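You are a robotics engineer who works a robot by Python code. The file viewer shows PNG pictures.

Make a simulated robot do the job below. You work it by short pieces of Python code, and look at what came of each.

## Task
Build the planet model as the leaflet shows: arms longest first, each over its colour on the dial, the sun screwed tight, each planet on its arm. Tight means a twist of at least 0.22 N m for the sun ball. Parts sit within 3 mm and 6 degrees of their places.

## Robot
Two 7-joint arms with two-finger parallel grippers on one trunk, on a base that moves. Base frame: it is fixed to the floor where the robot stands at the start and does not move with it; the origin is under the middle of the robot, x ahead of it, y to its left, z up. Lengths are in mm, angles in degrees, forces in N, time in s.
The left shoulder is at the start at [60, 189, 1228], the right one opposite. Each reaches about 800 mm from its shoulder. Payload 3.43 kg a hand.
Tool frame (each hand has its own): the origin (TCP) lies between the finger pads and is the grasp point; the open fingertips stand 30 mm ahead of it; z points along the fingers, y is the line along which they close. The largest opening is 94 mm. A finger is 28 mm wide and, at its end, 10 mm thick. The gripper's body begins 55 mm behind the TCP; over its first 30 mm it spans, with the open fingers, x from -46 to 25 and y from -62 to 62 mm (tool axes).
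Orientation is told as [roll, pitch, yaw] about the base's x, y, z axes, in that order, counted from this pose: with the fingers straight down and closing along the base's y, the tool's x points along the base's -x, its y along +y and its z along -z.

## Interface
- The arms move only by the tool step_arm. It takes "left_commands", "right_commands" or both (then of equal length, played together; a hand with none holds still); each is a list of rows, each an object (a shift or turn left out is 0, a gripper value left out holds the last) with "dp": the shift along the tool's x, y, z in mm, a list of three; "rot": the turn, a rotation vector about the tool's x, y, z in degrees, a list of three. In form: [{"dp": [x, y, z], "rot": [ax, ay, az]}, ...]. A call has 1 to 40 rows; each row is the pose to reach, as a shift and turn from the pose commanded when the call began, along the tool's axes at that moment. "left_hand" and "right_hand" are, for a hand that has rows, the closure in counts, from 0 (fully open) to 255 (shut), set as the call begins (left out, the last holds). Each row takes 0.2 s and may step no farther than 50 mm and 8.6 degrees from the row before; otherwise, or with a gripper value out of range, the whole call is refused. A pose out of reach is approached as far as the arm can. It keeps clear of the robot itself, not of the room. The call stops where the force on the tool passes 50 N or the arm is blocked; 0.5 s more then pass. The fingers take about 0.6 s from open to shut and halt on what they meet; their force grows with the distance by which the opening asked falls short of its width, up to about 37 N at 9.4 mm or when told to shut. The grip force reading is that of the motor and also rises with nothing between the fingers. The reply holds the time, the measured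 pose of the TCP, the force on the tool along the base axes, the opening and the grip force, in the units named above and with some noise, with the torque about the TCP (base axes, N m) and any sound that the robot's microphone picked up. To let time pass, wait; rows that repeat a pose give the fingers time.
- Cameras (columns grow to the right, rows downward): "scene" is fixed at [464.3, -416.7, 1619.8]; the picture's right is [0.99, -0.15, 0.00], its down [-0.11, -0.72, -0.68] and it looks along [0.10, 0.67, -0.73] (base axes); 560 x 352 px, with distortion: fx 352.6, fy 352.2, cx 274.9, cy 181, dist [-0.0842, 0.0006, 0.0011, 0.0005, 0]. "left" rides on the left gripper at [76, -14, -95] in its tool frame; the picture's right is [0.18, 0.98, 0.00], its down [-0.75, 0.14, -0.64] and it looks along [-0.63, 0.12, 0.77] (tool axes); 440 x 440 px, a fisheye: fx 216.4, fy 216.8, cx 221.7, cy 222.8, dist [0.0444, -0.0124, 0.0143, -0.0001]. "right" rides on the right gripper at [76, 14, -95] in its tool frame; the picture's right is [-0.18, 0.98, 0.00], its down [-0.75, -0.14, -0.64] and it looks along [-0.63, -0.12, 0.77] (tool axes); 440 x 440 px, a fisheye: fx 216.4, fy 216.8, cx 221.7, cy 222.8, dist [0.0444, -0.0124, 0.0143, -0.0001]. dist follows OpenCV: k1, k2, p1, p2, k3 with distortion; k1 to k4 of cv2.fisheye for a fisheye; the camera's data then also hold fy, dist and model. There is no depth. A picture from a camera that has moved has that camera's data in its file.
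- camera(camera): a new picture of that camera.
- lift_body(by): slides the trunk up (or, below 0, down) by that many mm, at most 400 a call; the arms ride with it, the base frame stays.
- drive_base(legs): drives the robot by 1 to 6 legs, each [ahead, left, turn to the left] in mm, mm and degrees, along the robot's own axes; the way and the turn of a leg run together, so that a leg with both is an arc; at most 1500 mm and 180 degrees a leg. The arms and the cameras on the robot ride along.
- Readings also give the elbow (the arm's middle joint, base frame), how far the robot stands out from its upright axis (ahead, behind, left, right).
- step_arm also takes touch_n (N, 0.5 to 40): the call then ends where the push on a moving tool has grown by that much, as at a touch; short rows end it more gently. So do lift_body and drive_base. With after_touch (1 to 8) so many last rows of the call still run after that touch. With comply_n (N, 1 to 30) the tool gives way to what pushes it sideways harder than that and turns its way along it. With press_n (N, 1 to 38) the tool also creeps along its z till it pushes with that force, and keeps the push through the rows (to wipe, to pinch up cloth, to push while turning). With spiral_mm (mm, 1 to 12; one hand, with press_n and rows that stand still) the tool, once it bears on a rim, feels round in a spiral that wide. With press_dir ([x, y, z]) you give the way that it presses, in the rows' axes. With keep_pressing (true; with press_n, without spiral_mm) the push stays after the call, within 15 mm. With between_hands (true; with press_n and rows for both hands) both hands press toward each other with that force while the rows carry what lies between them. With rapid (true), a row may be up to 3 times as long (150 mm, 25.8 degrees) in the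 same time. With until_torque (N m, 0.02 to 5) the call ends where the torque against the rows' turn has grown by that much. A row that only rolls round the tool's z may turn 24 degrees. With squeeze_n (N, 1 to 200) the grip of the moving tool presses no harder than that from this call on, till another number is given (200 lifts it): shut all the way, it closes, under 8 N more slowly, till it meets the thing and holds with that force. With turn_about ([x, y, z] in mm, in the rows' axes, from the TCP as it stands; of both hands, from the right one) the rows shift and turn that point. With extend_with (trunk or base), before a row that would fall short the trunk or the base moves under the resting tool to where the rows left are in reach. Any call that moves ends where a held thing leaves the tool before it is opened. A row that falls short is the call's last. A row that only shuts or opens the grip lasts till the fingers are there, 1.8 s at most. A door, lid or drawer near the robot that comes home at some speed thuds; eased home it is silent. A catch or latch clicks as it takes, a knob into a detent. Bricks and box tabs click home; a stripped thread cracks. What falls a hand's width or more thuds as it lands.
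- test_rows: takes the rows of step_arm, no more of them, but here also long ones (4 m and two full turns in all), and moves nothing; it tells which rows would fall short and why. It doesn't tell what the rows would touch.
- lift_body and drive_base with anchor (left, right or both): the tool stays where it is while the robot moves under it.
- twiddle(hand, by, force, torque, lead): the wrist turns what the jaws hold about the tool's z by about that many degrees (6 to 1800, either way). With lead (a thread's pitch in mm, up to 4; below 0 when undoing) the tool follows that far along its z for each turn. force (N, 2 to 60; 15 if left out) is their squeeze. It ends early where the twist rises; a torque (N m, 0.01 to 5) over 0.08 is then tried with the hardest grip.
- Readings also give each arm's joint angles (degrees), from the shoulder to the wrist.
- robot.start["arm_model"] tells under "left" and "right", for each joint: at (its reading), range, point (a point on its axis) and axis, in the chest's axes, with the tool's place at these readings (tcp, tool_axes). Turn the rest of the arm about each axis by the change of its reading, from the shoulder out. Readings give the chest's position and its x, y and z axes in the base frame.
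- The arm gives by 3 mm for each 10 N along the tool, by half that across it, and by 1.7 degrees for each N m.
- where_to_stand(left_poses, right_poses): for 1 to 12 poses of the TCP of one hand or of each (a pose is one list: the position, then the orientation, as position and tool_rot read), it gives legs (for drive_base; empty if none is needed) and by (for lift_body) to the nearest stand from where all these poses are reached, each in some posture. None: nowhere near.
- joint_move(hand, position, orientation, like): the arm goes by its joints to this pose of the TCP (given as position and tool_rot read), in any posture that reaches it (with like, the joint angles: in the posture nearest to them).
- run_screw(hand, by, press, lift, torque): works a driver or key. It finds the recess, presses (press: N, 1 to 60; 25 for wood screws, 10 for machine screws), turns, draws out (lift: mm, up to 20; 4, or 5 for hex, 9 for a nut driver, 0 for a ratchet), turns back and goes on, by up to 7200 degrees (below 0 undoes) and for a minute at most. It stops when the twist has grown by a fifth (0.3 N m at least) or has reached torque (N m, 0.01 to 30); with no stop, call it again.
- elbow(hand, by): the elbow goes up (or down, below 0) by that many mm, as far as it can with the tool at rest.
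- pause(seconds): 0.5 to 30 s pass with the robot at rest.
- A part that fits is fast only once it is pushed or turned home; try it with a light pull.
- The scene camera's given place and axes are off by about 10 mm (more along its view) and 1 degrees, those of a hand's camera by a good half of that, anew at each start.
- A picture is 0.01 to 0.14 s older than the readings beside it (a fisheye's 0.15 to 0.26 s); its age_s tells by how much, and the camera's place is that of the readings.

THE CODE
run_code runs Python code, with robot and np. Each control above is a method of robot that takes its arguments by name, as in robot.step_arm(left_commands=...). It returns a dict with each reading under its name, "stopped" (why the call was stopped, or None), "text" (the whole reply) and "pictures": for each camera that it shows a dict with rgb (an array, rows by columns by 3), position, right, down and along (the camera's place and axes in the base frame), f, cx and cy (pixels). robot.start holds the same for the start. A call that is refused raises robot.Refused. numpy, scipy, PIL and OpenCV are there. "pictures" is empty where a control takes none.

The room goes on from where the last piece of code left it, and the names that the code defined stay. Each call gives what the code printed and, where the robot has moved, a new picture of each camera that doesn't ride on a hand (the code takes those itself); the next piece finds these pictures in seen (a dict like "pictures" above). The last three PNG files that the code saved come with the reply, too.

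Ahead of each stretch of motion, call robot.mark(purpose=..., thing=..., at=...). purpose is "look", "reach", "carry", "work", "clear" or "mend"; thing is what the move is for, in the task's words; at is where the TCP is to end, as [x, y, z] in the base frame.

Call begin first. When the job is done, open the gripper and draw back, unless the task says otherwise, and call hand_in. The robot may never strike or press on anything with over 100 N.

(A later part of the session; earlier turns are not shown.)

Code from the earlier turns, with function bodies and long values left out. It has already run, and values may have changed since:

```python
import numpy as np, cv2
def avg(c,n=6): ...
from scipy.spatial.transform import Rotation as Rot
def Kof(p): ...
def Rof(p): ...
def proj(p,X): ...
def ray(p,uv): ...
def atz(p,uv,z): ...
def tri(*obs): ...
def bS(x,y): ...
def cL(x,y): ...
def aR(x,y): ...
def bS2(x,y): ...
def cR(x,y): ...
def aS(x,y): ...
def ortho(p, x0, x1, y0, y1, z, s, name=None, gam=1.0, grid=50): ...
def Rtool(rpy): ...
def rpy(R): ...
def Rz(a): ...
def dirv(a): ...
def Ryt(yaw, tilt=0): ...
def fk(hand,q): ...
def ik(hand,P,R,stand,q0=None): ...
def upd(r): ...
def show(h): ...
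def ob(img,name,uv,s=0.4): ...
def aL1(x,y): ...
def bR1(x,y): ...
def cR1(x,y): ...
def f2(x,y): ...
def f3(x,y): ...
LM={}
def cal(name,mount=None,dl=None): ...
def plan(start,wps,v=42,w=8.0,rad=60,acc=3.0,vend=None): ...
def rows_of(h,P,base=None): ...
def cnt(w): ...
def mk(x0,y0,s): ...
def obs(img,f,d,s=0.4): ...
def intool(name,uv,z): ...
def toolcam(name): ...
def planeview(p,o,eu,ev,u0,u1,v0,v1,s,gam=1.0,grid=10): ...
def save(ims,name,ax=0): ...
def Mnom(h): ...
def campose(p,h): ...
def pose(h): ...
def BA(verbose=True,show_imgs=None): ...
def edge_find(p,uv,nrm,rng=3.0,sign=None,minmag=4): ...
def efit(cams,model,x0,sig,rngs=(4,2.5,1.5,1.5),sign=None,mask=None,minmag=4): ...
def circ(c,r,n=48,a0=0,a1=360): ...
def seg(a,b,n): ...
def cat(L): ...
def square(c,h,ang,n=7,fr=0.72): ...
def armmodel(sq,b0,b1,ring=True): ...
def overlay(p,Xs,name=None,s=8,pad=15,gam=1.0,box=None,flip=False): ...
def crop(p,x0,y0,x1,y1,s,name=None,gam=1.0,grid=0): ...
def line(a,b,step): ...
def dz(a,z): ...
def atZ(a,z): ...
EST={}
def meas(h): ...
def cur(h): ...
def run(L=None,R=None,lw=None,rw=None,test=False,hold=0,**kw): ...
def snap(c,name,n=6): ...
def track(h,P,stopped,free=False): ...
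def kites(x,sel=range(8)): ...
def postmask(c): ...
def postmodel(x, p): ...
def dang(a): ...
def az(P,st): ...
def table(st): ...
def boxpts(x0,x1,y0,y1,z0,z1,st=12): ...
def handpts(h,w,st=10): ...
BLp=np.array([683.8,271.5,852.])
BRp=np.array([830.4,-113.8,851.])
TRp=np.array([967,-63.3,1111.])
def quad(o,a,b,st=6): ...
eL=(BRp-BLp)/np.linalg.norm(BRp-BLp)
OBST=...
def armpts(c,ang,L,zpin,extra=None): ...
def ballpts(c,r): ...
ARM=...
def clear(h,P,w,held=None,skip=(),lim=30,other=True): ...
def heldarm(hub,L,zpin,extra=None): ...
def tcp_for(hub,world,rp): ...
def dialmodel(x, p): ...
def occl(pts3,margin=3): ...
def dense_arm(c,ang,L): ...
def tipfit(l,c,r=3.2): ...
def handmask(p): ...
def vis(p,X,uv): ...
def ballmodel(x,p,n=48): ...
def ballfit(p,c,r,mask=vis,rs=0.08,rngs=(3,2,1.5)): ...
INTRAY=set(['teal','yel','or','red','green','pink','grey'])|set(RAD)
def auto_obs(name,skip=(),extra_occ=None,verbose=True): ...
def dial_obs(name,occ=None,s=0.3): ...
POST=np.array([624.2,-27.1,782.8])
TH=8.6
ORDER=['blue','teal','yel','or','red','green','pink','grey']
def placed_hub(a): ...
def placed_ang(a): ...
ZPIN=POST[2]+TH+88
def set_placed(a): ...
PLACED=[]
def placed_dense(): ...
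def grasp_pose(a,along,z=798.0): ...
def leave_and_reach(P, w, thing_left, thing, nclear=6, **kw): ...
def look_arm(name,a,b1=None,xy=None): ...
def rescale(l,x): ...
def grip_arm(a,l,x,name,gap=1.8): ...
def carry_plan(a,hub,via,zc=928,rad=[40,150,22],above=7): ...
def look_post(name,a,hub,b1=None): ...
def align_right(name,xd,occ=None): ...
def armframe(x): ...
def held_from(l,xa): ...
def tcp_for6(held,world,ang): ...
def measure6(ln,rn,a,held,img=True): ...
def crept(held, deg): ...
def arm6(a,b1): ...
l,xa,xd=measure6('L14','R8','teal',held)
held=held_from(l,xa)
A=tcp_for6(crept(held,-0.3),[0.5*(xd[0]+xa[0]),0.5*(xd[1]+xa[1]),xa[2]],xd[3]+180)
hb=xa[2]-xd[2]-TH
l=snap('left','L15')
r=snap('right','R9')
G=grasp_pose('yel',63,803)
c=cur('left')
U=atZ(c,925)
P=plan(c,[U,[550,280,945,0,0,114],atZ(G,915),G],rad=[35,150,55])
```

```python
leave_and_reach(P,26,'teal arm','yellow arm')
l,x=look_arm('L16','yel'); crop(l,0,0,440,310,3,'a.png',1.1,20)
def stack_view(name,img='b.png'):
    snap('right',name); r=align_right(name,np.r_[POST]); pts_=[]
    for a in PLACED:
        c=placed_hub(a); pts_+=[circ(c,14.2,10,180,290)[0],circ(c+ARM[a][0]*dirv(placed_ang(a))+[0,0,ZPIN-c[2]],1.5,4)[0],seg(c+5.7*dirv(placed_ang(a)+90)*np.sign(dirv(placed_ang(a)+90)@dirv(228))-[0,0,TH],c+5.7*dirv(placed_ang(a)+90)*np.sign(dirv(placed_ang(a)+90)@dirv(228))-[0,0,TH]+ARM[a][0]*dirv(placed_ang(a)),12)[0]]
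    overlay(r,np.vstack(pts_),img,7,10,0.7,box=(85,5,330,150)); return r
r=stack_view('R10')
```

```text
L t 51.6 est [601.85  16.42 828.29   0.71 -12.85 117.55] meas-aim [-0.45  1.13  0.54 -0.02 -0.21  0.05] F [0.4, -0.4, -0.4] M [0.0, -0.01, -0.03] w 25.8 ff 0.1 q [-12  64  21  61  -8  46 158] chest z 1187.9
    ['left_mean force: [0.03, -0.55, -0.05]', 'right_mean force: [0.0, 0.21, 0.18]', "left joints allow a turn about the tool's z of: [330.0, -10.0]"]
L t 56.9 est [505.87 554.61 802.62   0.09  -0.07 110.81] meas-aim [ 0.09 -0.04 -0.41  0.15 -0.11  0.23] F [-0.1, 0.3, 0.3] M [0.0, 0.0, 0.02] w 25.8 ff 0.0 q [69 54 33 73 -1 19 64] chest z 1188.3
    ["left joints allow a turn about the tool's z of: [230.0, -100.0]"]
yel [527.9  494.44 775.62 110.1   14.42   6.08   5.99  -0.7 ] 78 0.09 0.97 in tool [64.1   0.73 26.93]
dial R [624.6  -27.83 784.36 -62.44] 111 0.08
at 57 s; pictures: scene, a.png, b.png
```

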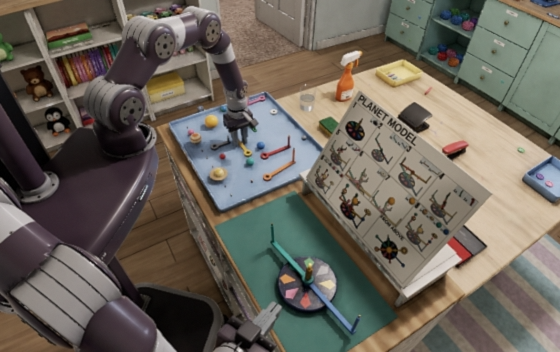

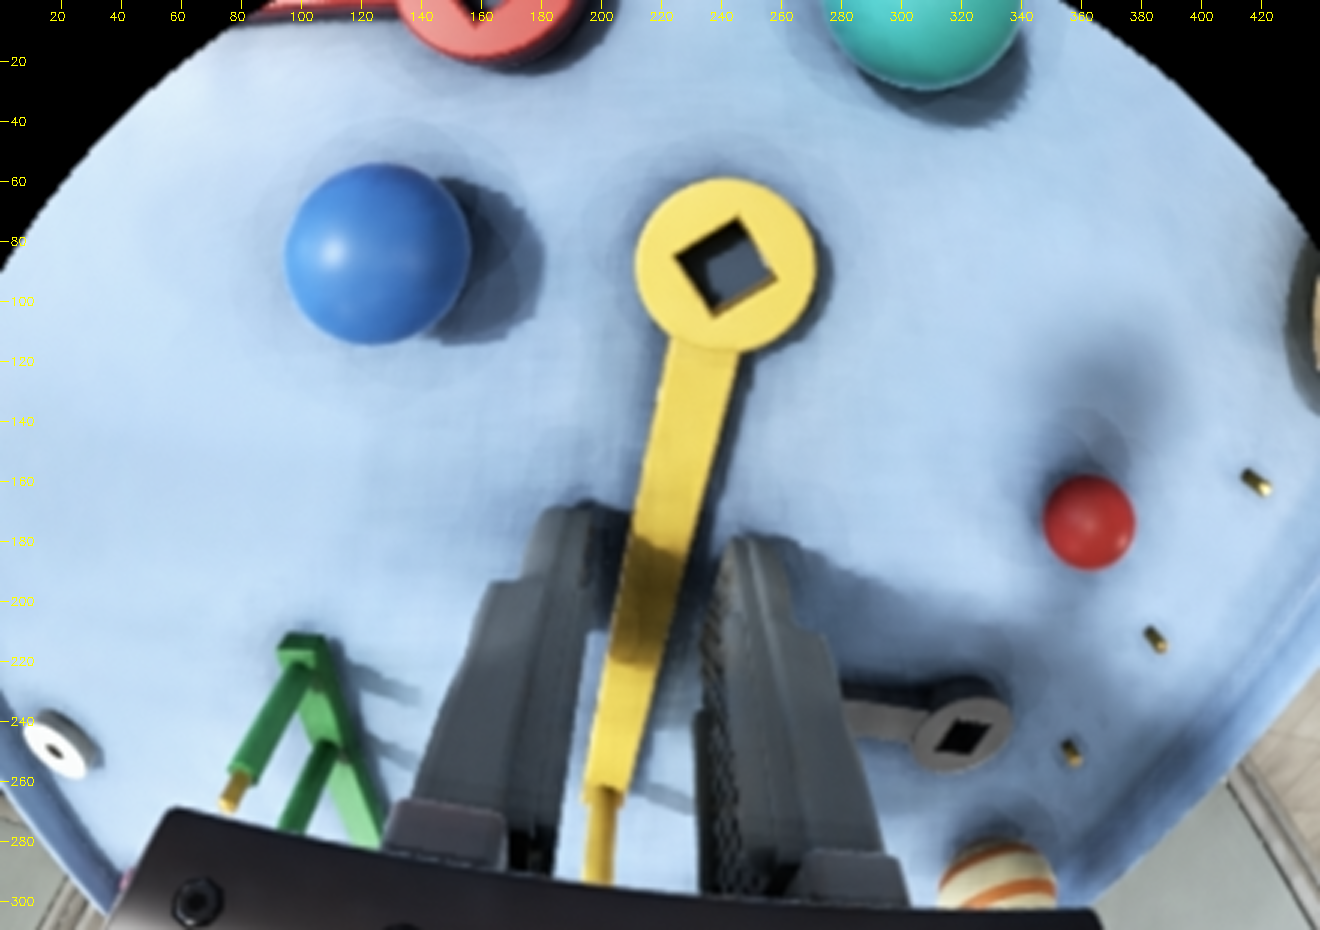

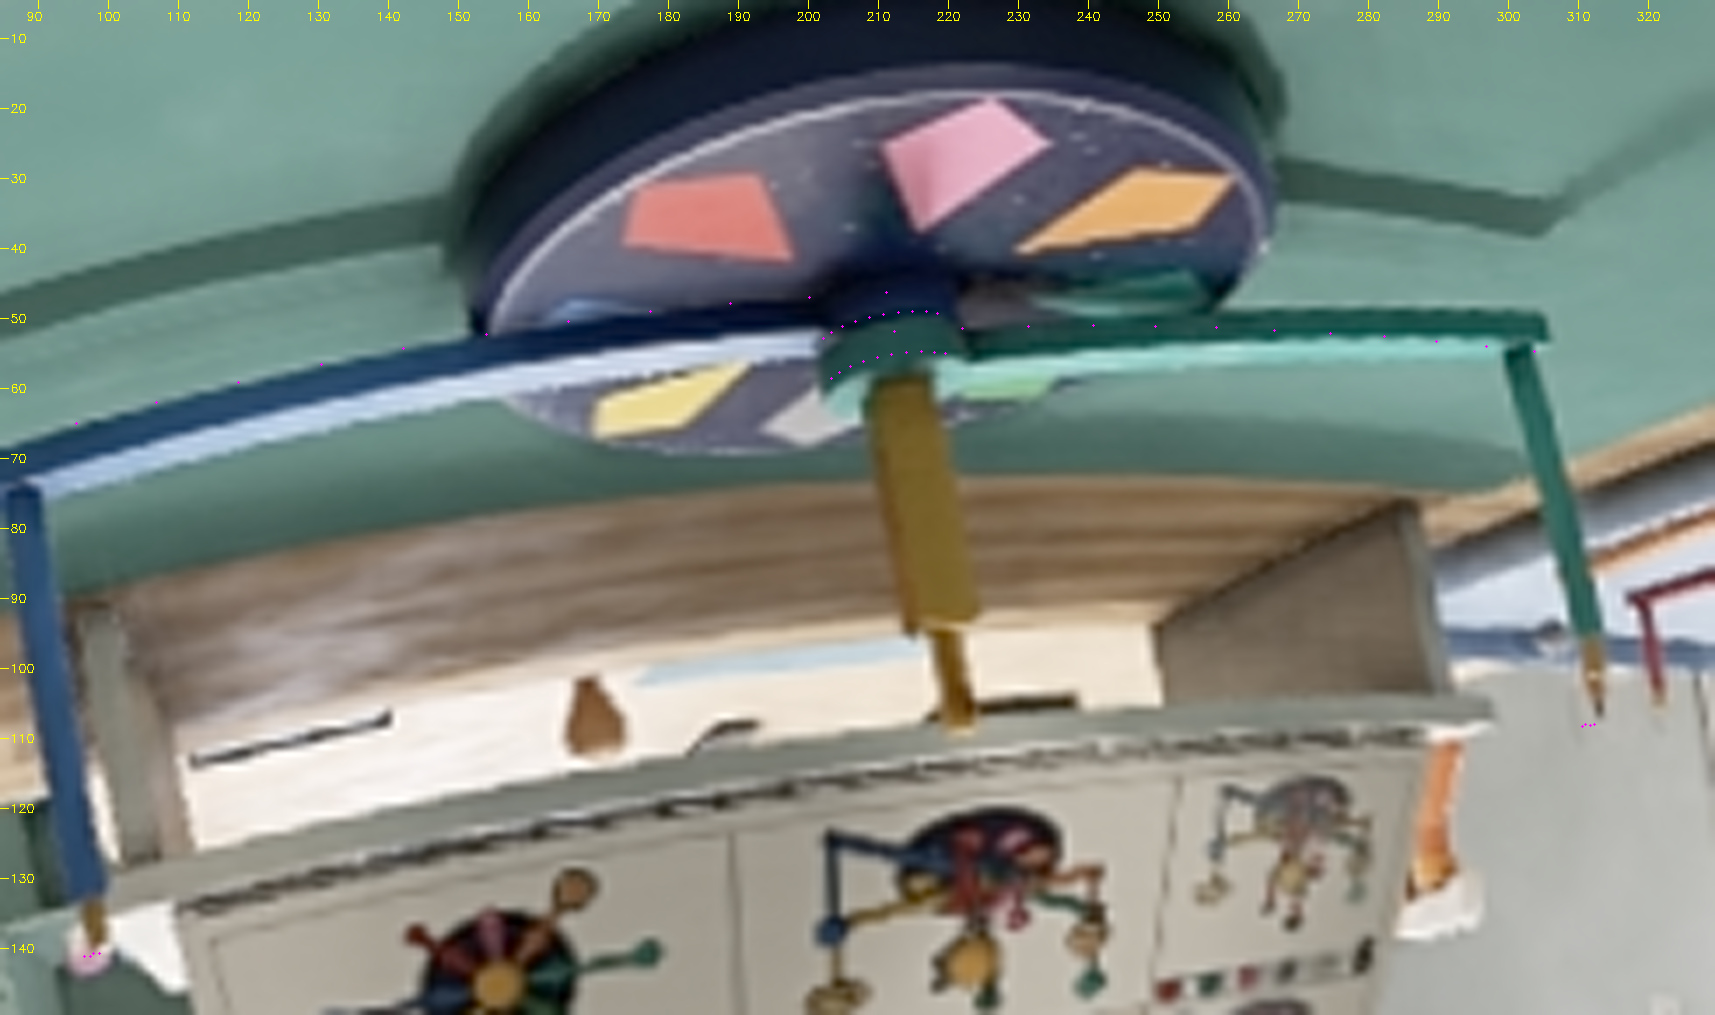

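```python
def grip_arm(a,l,x,name,sq=30):
    hw=rescale(l,x); c=cur('left'); t=l['Rt'].T@(hw-l['tcp']); print('scaled hub in tool',t)
    A=c.copy(); A[5]=c[5]+((x[3]-c[5]+180)%360-180); A[3:5]=0; e=dirv(A[5]+90); A[:3]+=e*((hw-c[:3])@e)
    zt=0.6*hw[2]+0.4*x[2]-TH+30; print('corr',A-c,'expected touch',zt)
    A1=atZ(A,max(c[2]-2.5,zt+1.5)); r=run([A1]+line(A1,atZ(A,zt-4),1.5),touch_n=2)
    if not r['stopped']: print('NO TOUCH')
    run([cur('left')],lw=0,squeeze_n=sq)
    l2_=snap('left',name)
    x2,inf=efit(l2_,armmodel(ARM[a][2],18,max(t[0]-22,0)),np.r_[hw[:2],l2_['tcp'][2]-21.6,x[3],14.2,6.15,5.9,-0.7],[3,3,0,1,.4,.3,.3,0],rngs=(4,3,1.5,1.5),mask=vis)
    hb=l2_['Rt'].T@(rescale(l2_,x2)-l2_['tcp']); hb0=l2_['Rt'].T@(x2[:3]-l2_['tcp']); print(x2,inf['mad'],inf['inl'],'hub in tool',hb0,'scaled',hb,'yaw off',(x2[3]-EST['left'][5]+180)%360-180)
    return l2_,0.35*hb+0.65*hb0
l,HUB=grip_arm('yel',l,x,'L17')
POST=np.array([624.8,-27.8,782.8])
P=carry_plan('yel',HUB,[560,230,-17.5]); run(P,test=True)
```

```text
scaled hub in tool [64.16  0.65 26.14]
corr [ 0.1   0.04  0.   -0.09  0.07 -0.71] expected touch 797.4946076680056
L t 58.8 est [505.96 554.56 796.47   0.15  -0.06 110.12] meas-aim [-0.02 -0.17  2.97  0.37 -0.14  0.07] F [-0.7, 1.1, 0.6] M [0.01, 0.01, 0.0] w 25.7 ff 0.0 q [69 56 33 72 -1 19 64] chest z 1188.3
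    ["left joints allow a turn about the tool's z of: [230.0, -110.0]", "stopped in row 6 (left hand): the force on the tool changed by as much as was asked; the commanded pose now lies on the row's line, as far along as the tool got"]
L t 59.7 est [505.95 554.75 796.45   0.15  -0.03 110.12] meas-aim [-0.02  0.57 -0.05  0.01  0.07 -0.01] F [-0.9, -1.3, 1.4] M [-0.03, -0.03, -0.03] w 10.8 ff 25.5 q [70 56 33 72  0 19 63] chest z 1188.3
    ['left_mean force: [-0.26, 0.23, 0.76]', 'right_mean force: [-0.11, 0.04, -0.23]', "left joints allow a turn about the tool's z of: [230.0, -110.0]"]
[527.59 495.7  774.85 109.91  14.52   6.14   6.06  -0.7 ] 0.08 1.0 hub in tool [62.9  -0.07 21.56] scaled [63.05 -0.22 19.96] yaw off -0.21041029936208133
clearance 22 rows {'post': (12.4, 22), 'arm_teal': (28.4, 16), 'arm_grey': (16.2, 1), 'ura': (24.6, 1), 'nep': (27.3, 1)}
22 rows every row is in reach
at 60 s; pictures: scene
```

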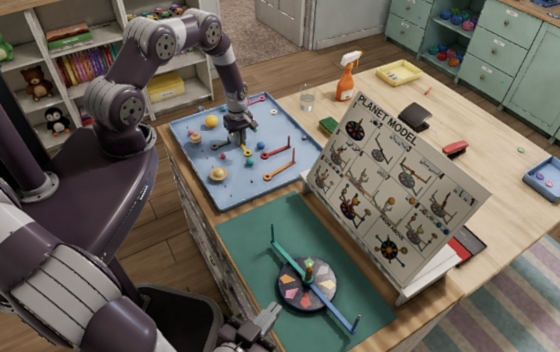

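```python
robot.mark(purpose='carry',thing='yellow arm',at=[float(P[-1][0]),float(P[-1][1]),830])
run(P)
l,xh,xd,dy=look_post('L18','yel',HUB)
r=snap('right','R11'); crop(r,100,10,340,220,5,'c.png',0.7,10);
```

```text
L t 65.1 est [682.89 -46.6  908.26   0.18  -0.06 -17.54] meas-aim [-2.06  0.02 -0.67  0.3  -0.1  -0.07] F [-0.1, -0.4, 0.8] M [0.01, -0.01, 0.0] w 10.7 ff 25.4 q [-11  66  12  48   0  53  16] chest z 1188.5
    ["left joints allow a turn about the tool's z of: [180.0, -150.0]"]
hub [622.85 -27.39 887.19 -17.8   14.49   6.19   6.01  -0.7 ] 0.12 0.94 in tool [63.06  0.15 21.  ]
dial [623.59 -27.41 783.7  -62.52] 132 0.11 0.98
offset [ 0.73 -0.02] yaw 0.28 hub top over dial 103.49
at 65 s; pictures: scene, a.png, b.png, c.png
```

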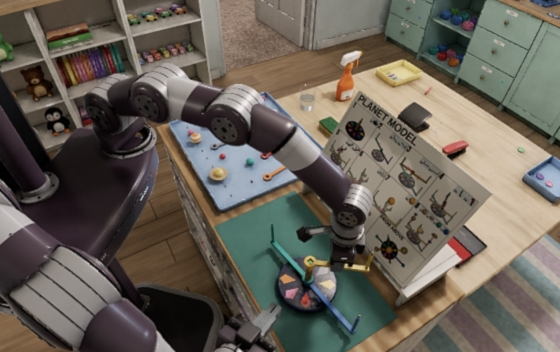

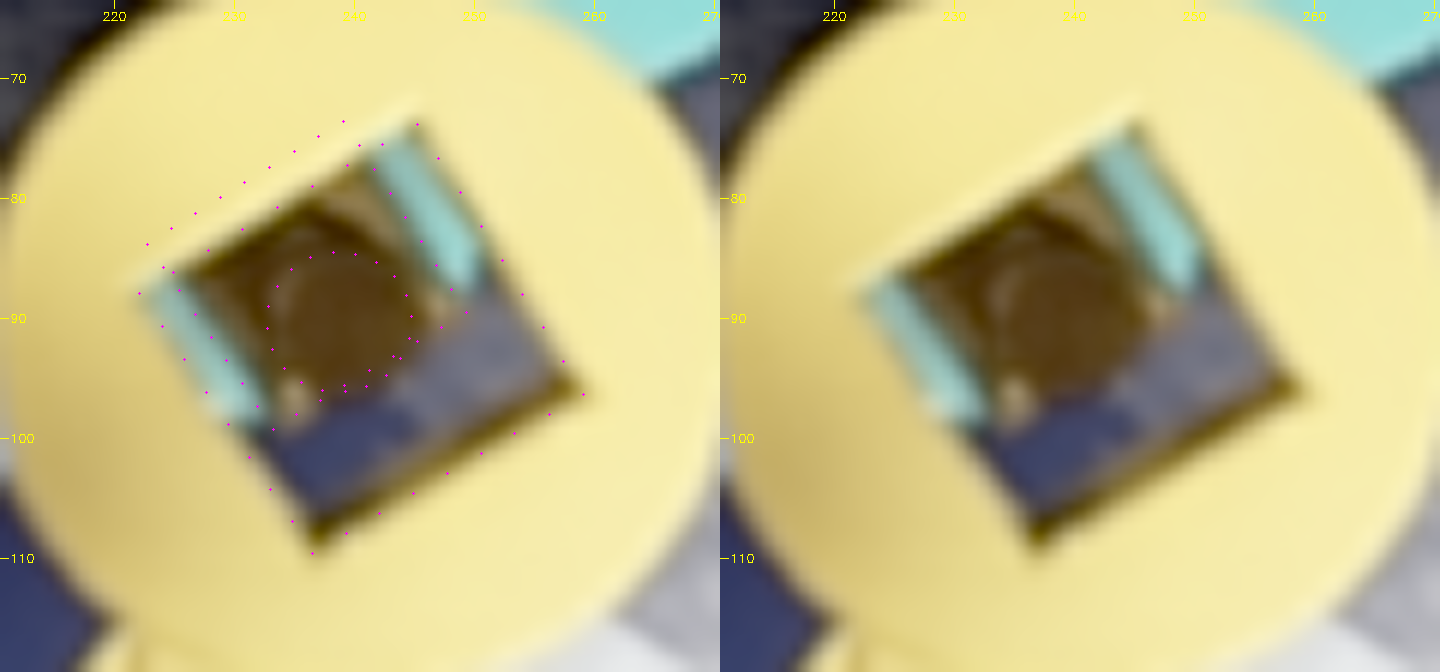

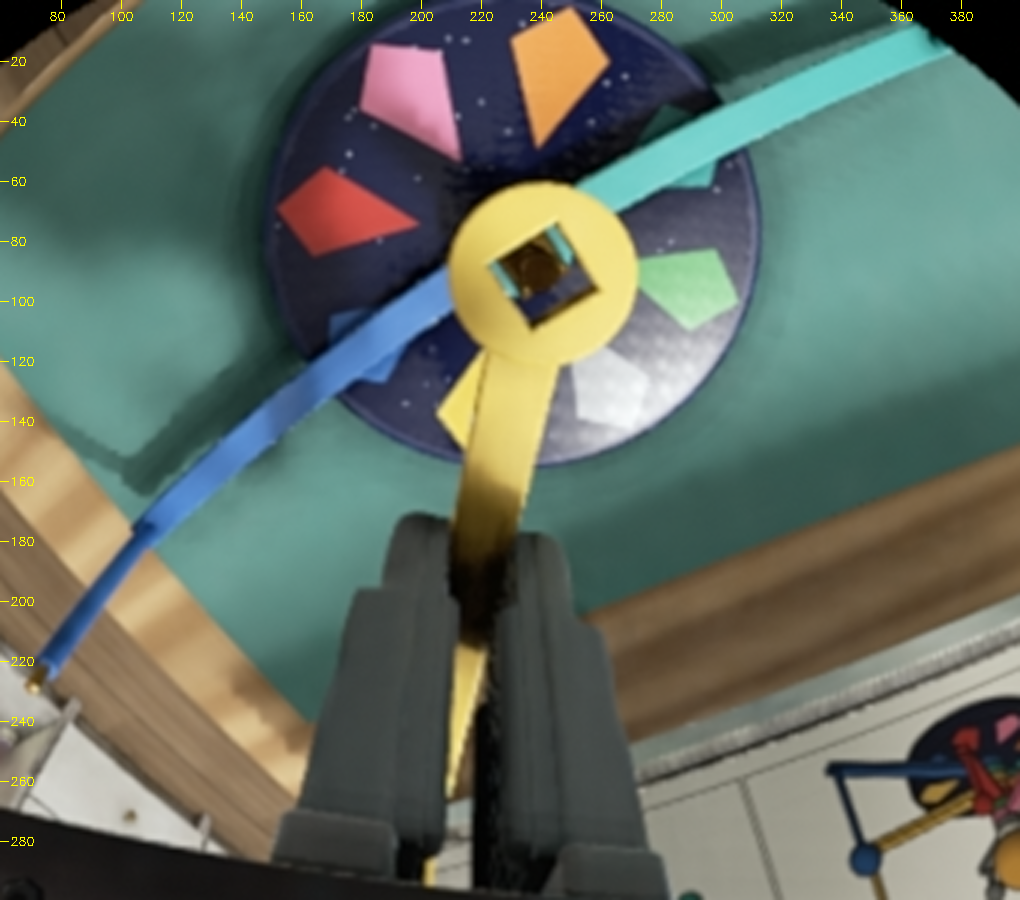

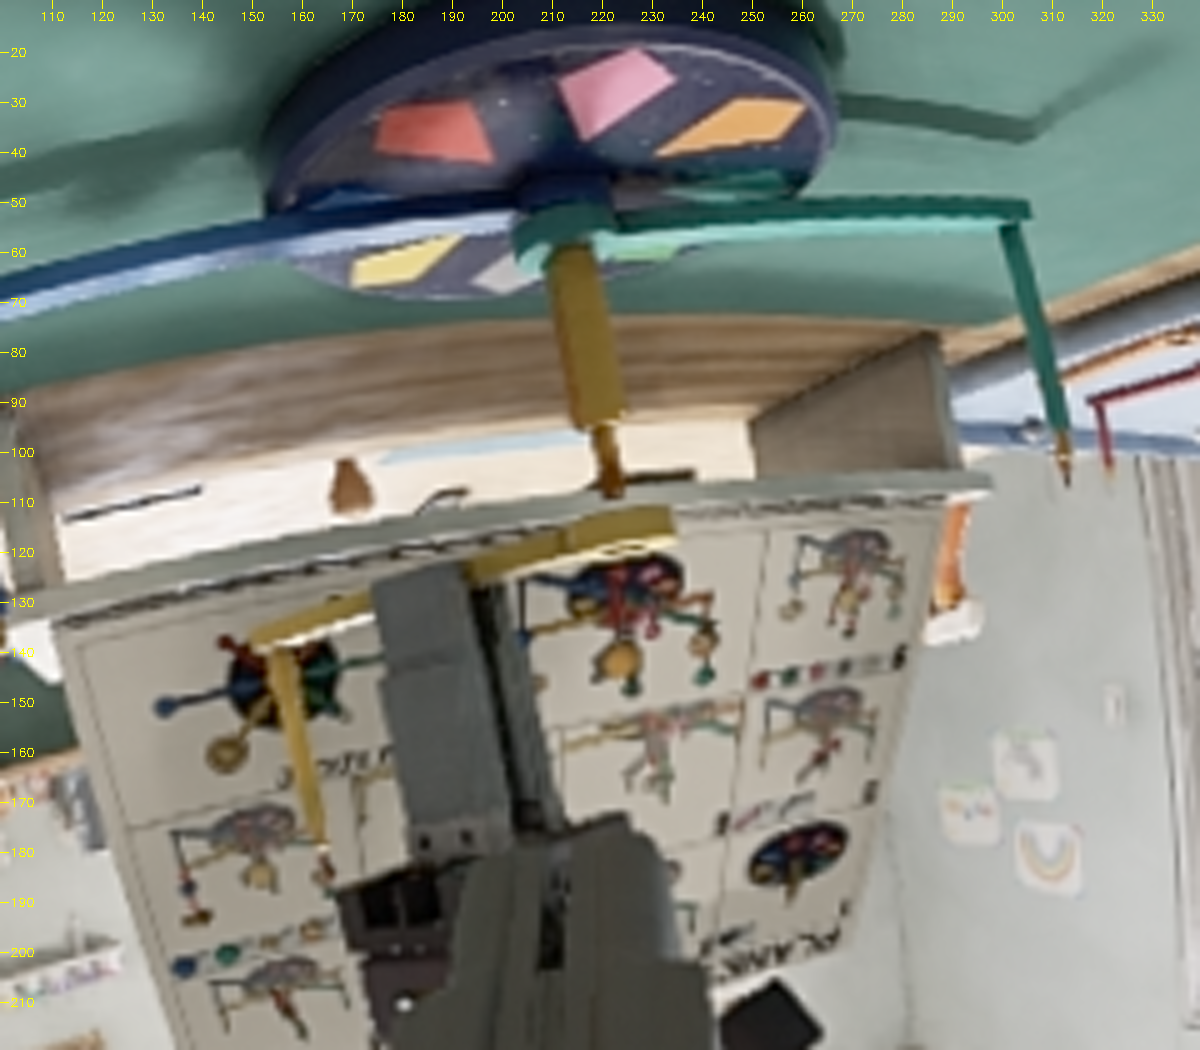

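```python
def insert(a,l,xh,xd,dy,tn=4,bias=(-0.25,0.2)):
    hub=l['Rt'].T@(xh[:3]-l['tcp']); c=cur('left'); tgt=xd[:2]+(l['Rt']@[bias[0],bias[1],0])[:2]
    A=tcp_for(hub,np.r_[tgt,xh[2]],[0.4*c[3],0.4*c[4],c[5]+dy]); k=ORDER.index(a); drop=xh[2]-xd[2]-8.2*(k+1); print('corr',A-c,'drop',drop)
    P=[dz(A,-1),dz(A,-3.5)]+line(dz(A,-3.5),dz(A,-drop-3),5)
    run(P,touch_n=tn); print('went down',c[2]-EST['left'][2],'of',drop)
insert('yel',l,xh,xd,dy)
l=snap('left','L19'); r=snap('right','R12'); crop(r,130,10,300,160,8,'a.png',0.7,10); crop(l,120,0,360,260,4,'b.png',0.8,10);
```

```text
corr [ 1.15  0.42 -0.04 -0.11  0.04  0.28] drop 78.88888180251175
L t 67.4 est [683.92 -46.34 880.72   0.16  -0.06 -17.36] meas-aim [-0.22 -0.33 54.39  0.22 -0.08 -0.23] F [0.6, -1.1, -0.2] M [-0.01, 0.0, 0.02] w 10.7 ff 26.1 q [-11  71  12  46   0  52  16] chest z 1188.5
    ["left joints allow a turn about the tool's z of: [180.0, -150.0]", "stopped in row 9 (left hand): the force on the tool changed by as much as was asked; the commanded pose now lies on the row's line, as far along as the tool got"]
went down 27.537590577880337 of 78.88888180251175
at 67 s; pictures: scene, a.png, b.png
```

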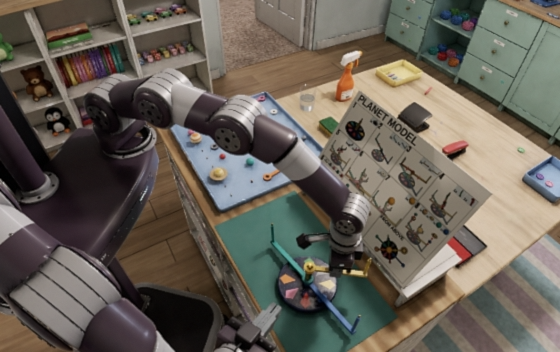

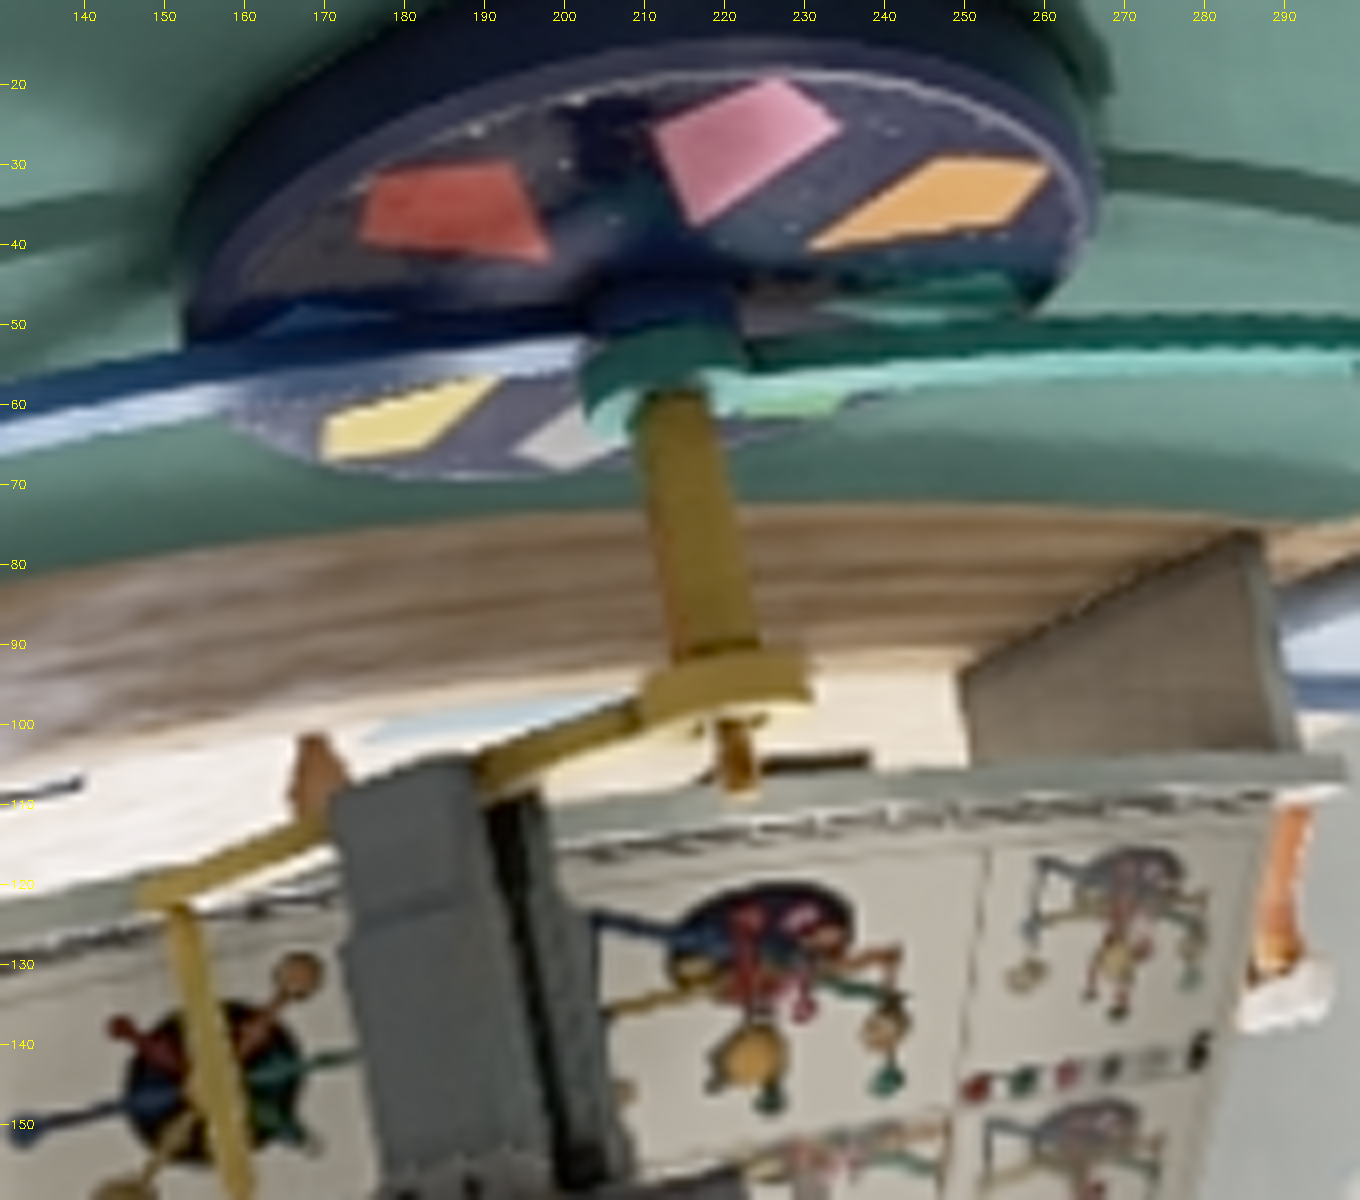

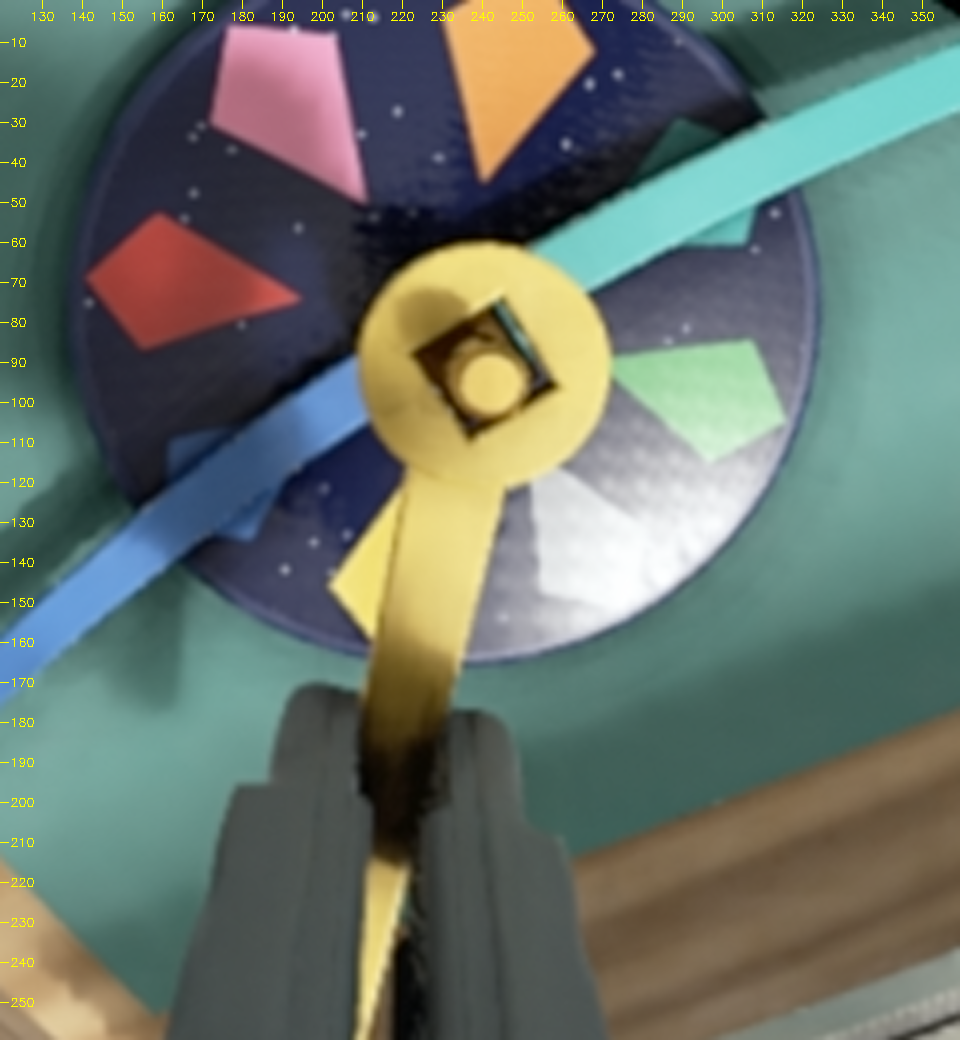

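```python
l,xh,xd,dy=look_post('L19','yel',HUB)
xt=tipfit(l,xd[:3]+[0,0,89.5]); print('tip',xt,xt[0][:2]-xh[:2])
def arm6(a,b1,full=True):
    L=ARM[a][0]; H=ZPIN-placed_hub(a)[2]
    def m(x,p):
        Q=armframe(x); o=np.zeros(3)
        if p['cam']=='left':
            S=[circ(o,14.3-x[6],36,40,320)]+([seg([22,s*5.9,-0.7],[b1,s*5.9,-0.7],7) for s in(1,-1)] if b1>24 else [])
        else:
            v=Q.T@(p['position']-x[:3]); sy=np.sign(v[1]); w=v-[L,0,0]; w[2]=0; w/=np.linalg.norm(w); e=np.array([-w[1],w[0],0])
            S=[seg([20,sy*5.7,x[7]],[38,sy*5.7,x[7]],5),seg([min(95,L-10),sy*5.7,x[7]],[L,sy*5.7,x[7]],10)]+[seg(np.array([L,0,10])+s*x[8]*e,np.array([L,0,H-14])+s*x[8]*e,16) for s in(1,-1)]
            an=np.degrees(np.arctan2(v[1],v[0])); S.append(circ([0,0,-8],14.2,8,an-50,an+50))
        X,T=cat(S); return X@Q.T+x[:3],T@Q.T
    return m
l,xa,xd=measure6('L19','R12','yel',(HUB,np.diag([-1.,1,-1])))
```

```text
hub [623.79 -27.31 859.66 -17.9   14.48   6.21   6.1   -0.7 ] 0.14 0.9 in tool [63.1   0.17 21.  ]
dial [623.61 -28.03 783.35 -62.45] 135 0.09 0.97
offset [-0.18 -0.73] yaw 0.46 hub top over dial 76.3
tip (array([623.85, -27.7 , 872.85,   3.09]), 0.13, 0.84) [ 0.05 -0.4 ]
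dial [623.61 -28.04 783.38 -62.45] 134 0.09 0.97
dial R [625.18 -26.49 784.18 -62.44] 113 0.09
arm [623.72 -27.39 859.94 -17.43  -0.43   0.33  -0.13  -8.3    4.08] 0.14 0.84 offset [-0.11 -0.65] top over dial 76.55127523547276
at 67 s; pictures: a.png, b.png
```

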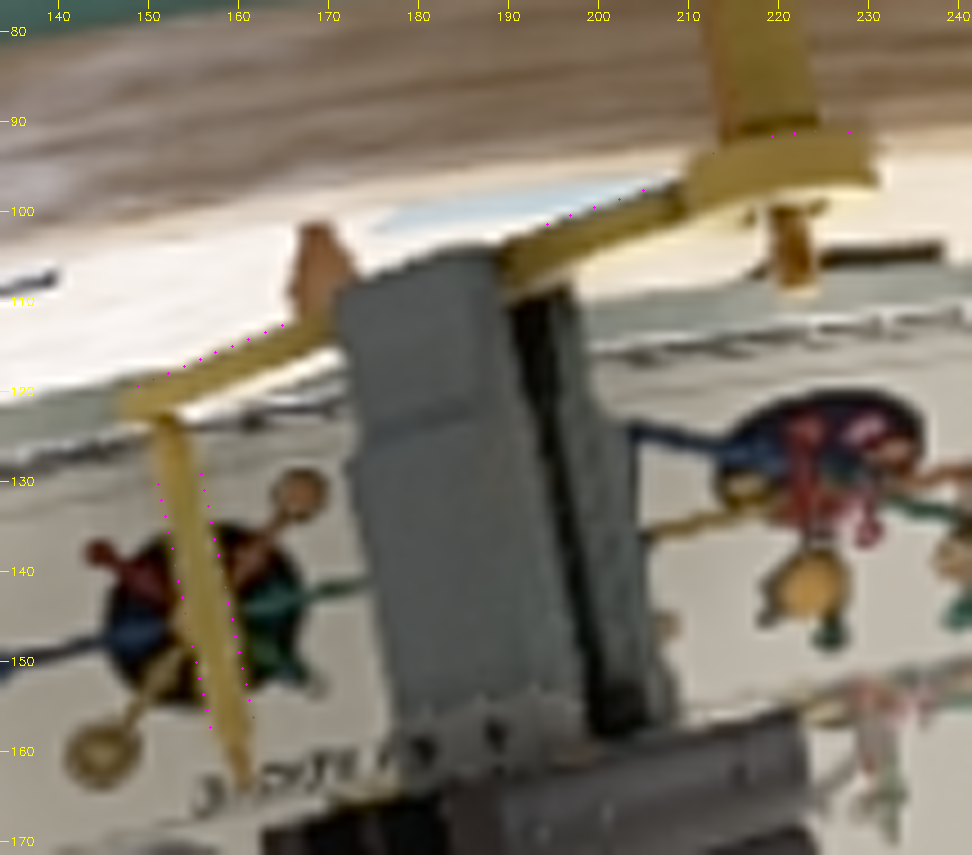

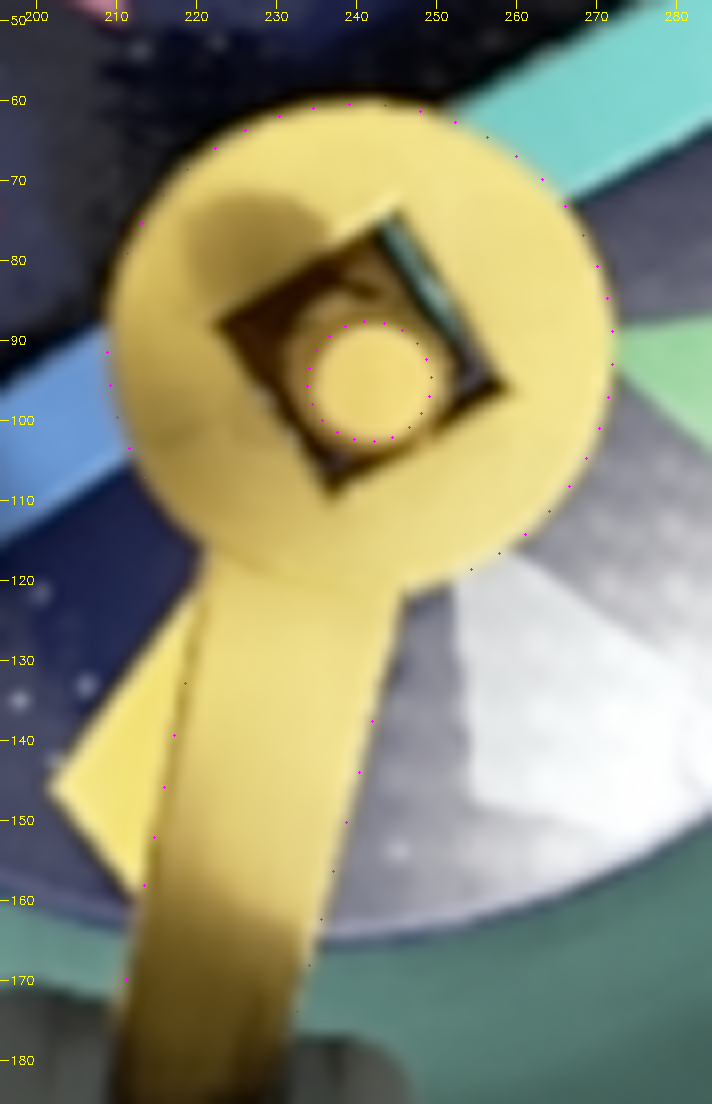

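```python
def insert2(a,l,xh,xd,dy,off,tn=4):
    hub=l['Rt'].T@(xh[:3]-l['tcp']); c=cur('left')
    A=tcp_for(hub,np.r_[xh[:2]+off,xh[2]],[c[3],c[4],c[5]+dy]); k=ORDER.index(a); drop=xh[2]-xd[2]-8.2*(k+1); print('corr',A-c,'drop',drop)
    P=[dz(A,0),dz(A,-0.3),dz(A,-1.5),dz(A,-3.5),dz(A,-6.5)]; P=[p for p in P if c[2]-p[2]<drop+2]; P+=line(P[-1],dz(A,-drop-3),5)
    run(P,touch_n=tn); print('went down',c[2]-EST['left'][2],'of',drop)
insert2('yel',l,xh,xd,0.3,np.array([0,-0.5]))
l=snap('left','L20'); r=snap('right','R13'); crop(r,130,10,300,160,8,'a.png',0.7,10); crop(l,120,0,360,260,4,'b.png',0.8,10);
```

```text
corr [ 0.1  -0.18  0.    0.    0.    0.3 ] drop 51.67177663226474
L t 71.1 est [683.72 -46.55 829.11   0.06  -0.01 -17.13] meas-aim [-0.83 -0.05  3.06 -0.25  0.11 -0.17] F [0.2, -0.9, 0.7] M [0.01, 0.1, 0.05] w 10.7 ff 25.1 q [-11  80  10  39   0  50  16] chest z 1188.5
    ["left joints allow a turn about the tool's z of: [180.0, -150.0]", "stopped in row 15 (left hand): the force on the tool changed by as much as was asked; the commanded pose now lies on the row's line, as far along as the tool got"]
went down 51.607029125383406 of 51.67177663226474
at 71 s; pictures: scene, a.png, b.png
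```

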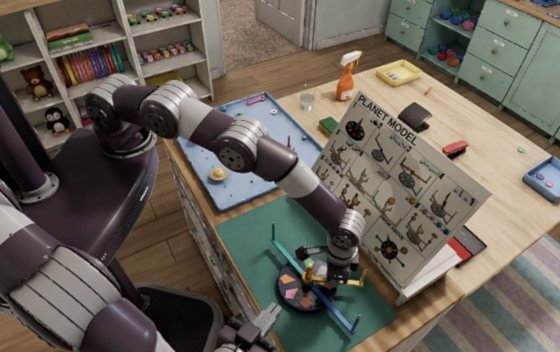

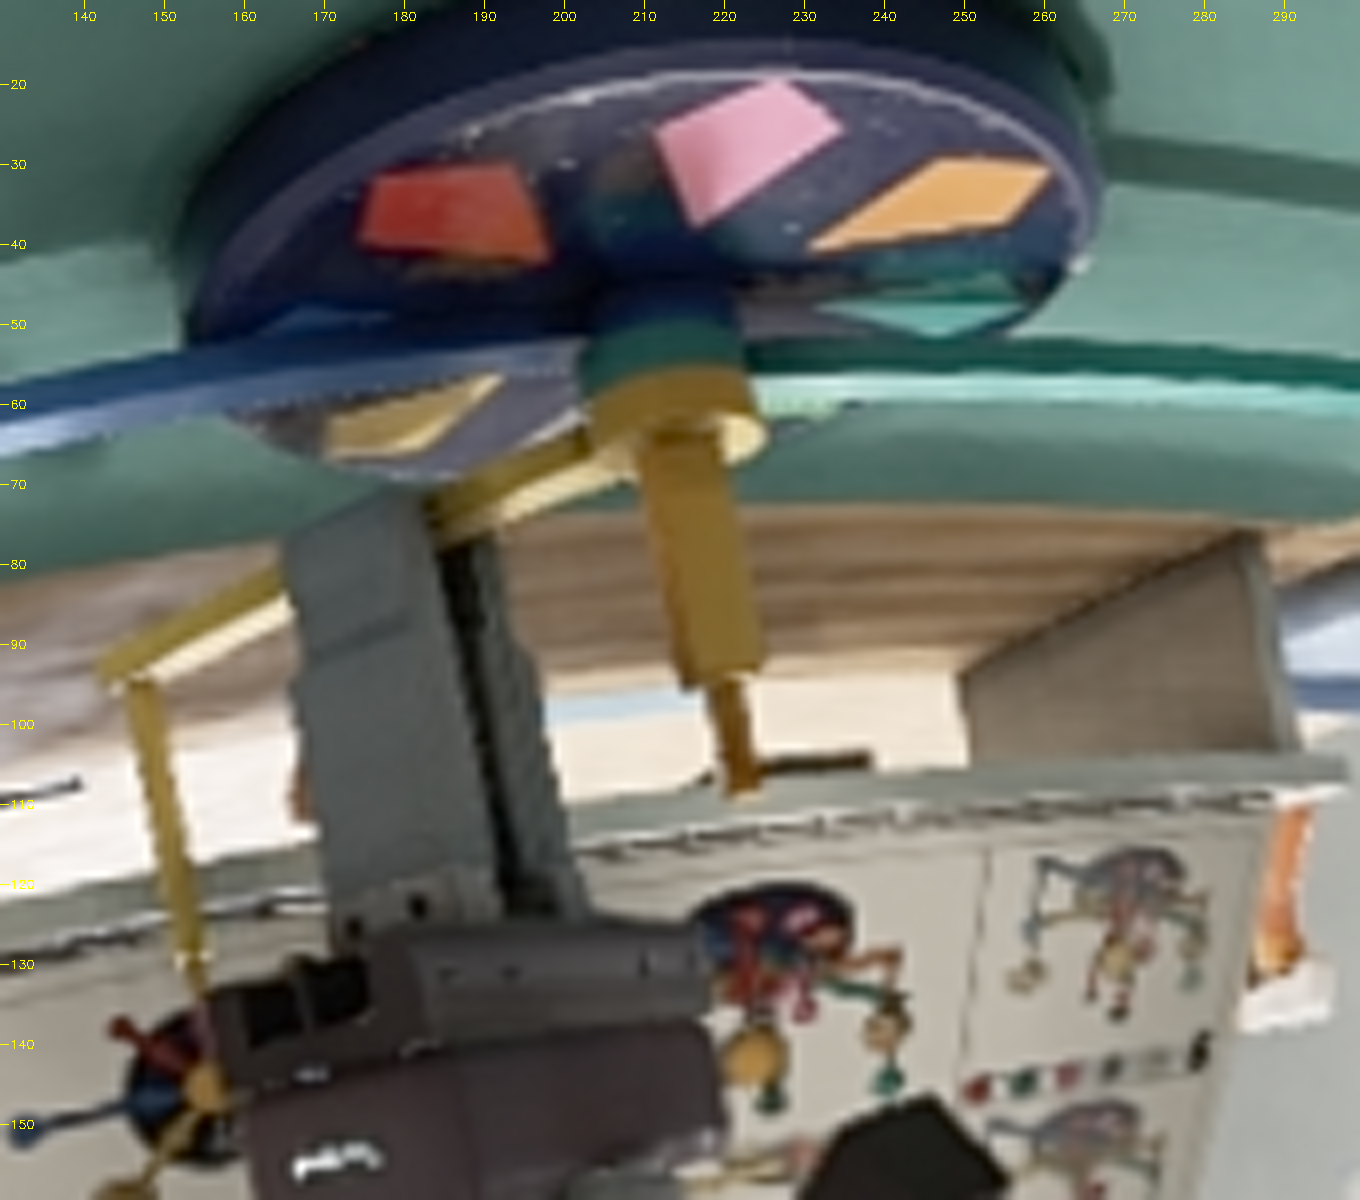

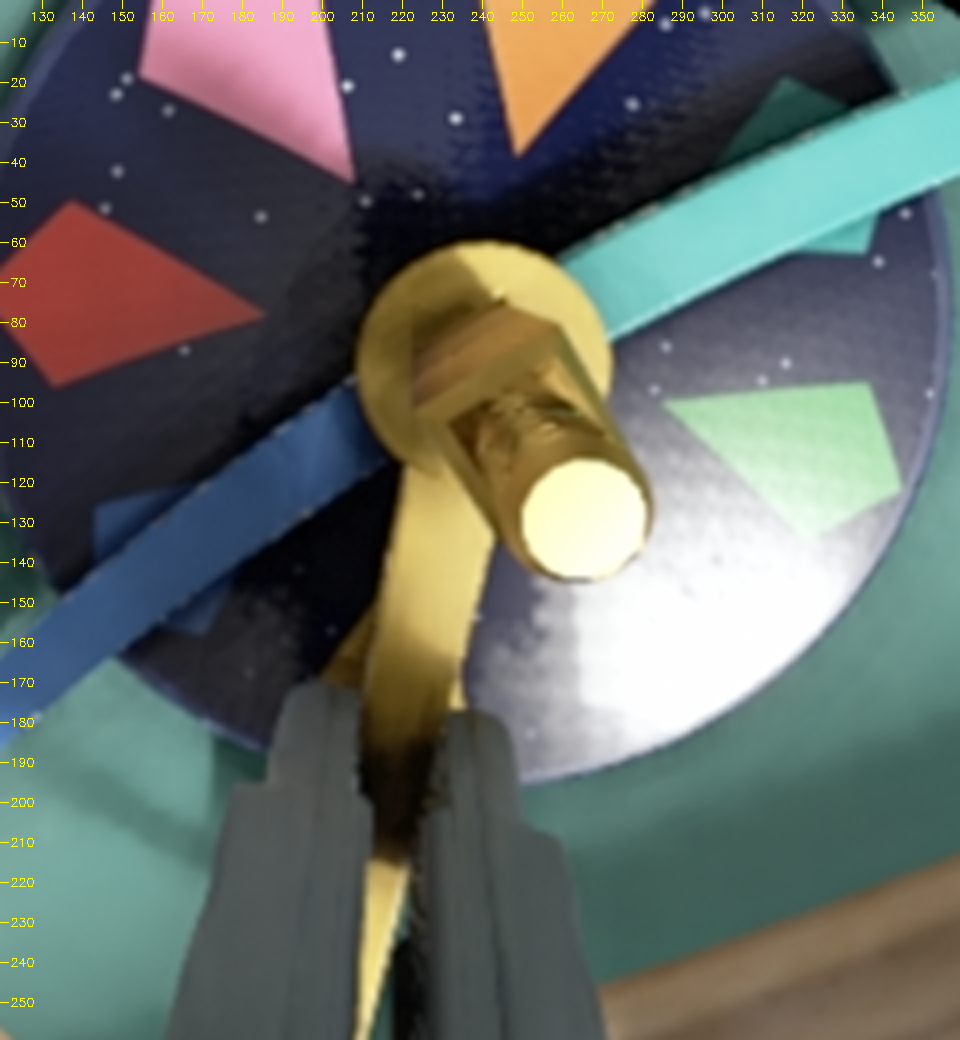

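```python
TH=8.2; ZPIN=POST[2]+TH+87
set_placed('yel')
G=grasp_pose('or',57,803); c=cur('left'); U=atZ(c,925); U[3:5]=0
P=plan(c,[U,[600,200,940,0,0,10],atZ(G,900),G],rad=[35,150,50])
cl=clear('left',P,26); run(P,test=True); print(G)
eU=(TRp-BRp)/np.linalg.norm(TRp-BRp)
save([planeview(cal(n),BLp,eL,-eU,90,420,-300,0,3.5,0.7,0) for n in('L18','R11')],'c.png',1)
if min(v[0] for v in cl.values())>6:
    leave_and_reach(P,26,'yellow arm','orange arm')
    l,x=look_arm('L21','or'); crop(l,0,0,440,310,3,'a.png',1.1,20)
```

```text
clearance 18 rows {'arm_yel': (7.5, 1), 'arm_or': (7.5, 18), 'arm_blue': (18.7, 1)}
18 rows every row is in reach
[627.35 397.19 803.     0.     0.    30.39]
L t 71.7 est [683.43 -46.43 829.19   0.03   0.02 -17.14] meas-aim [-1.05  0.42  0.3  -0.1   0.11 -0.06] F [0.0, 0.6, 0.2] M [0.02, 0.02, 0.01] w 25.7 ff 0.1 q [-11  80  10  40   0  50  16] chest z 1188.5
    ['left_mean force: [0.43, -0.22, 0.33]', 'right_mean force: [0.16, 0.09, -0.13]', "left joints allow a turn about the tool's z of: [180.0, -150.0]"]
L t 76.3 est [626.92 395.88 803.56  -0.04  -0.02  30.29] meas-aim [-0.47 -1.44  0.61 -0.07 -0.04 -0.16] F [-0.4, 0.3, 0.4] M [0.01, -0.01, 0.0] w 25.7 ff 0.0 q [42 56 33 70  0 22 10] chest z 1189.1
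    ["left joints allow a turn about the tool's z of: [180.0, -160.0]"]
or [577.54 366.73 775.61  29.72  14.32   6.08   6.05  -0.7 ] 74 0.13 0.85 in tool [57.36 -0.24 27.93]
at 76 s; pictures: scene, a.png
```

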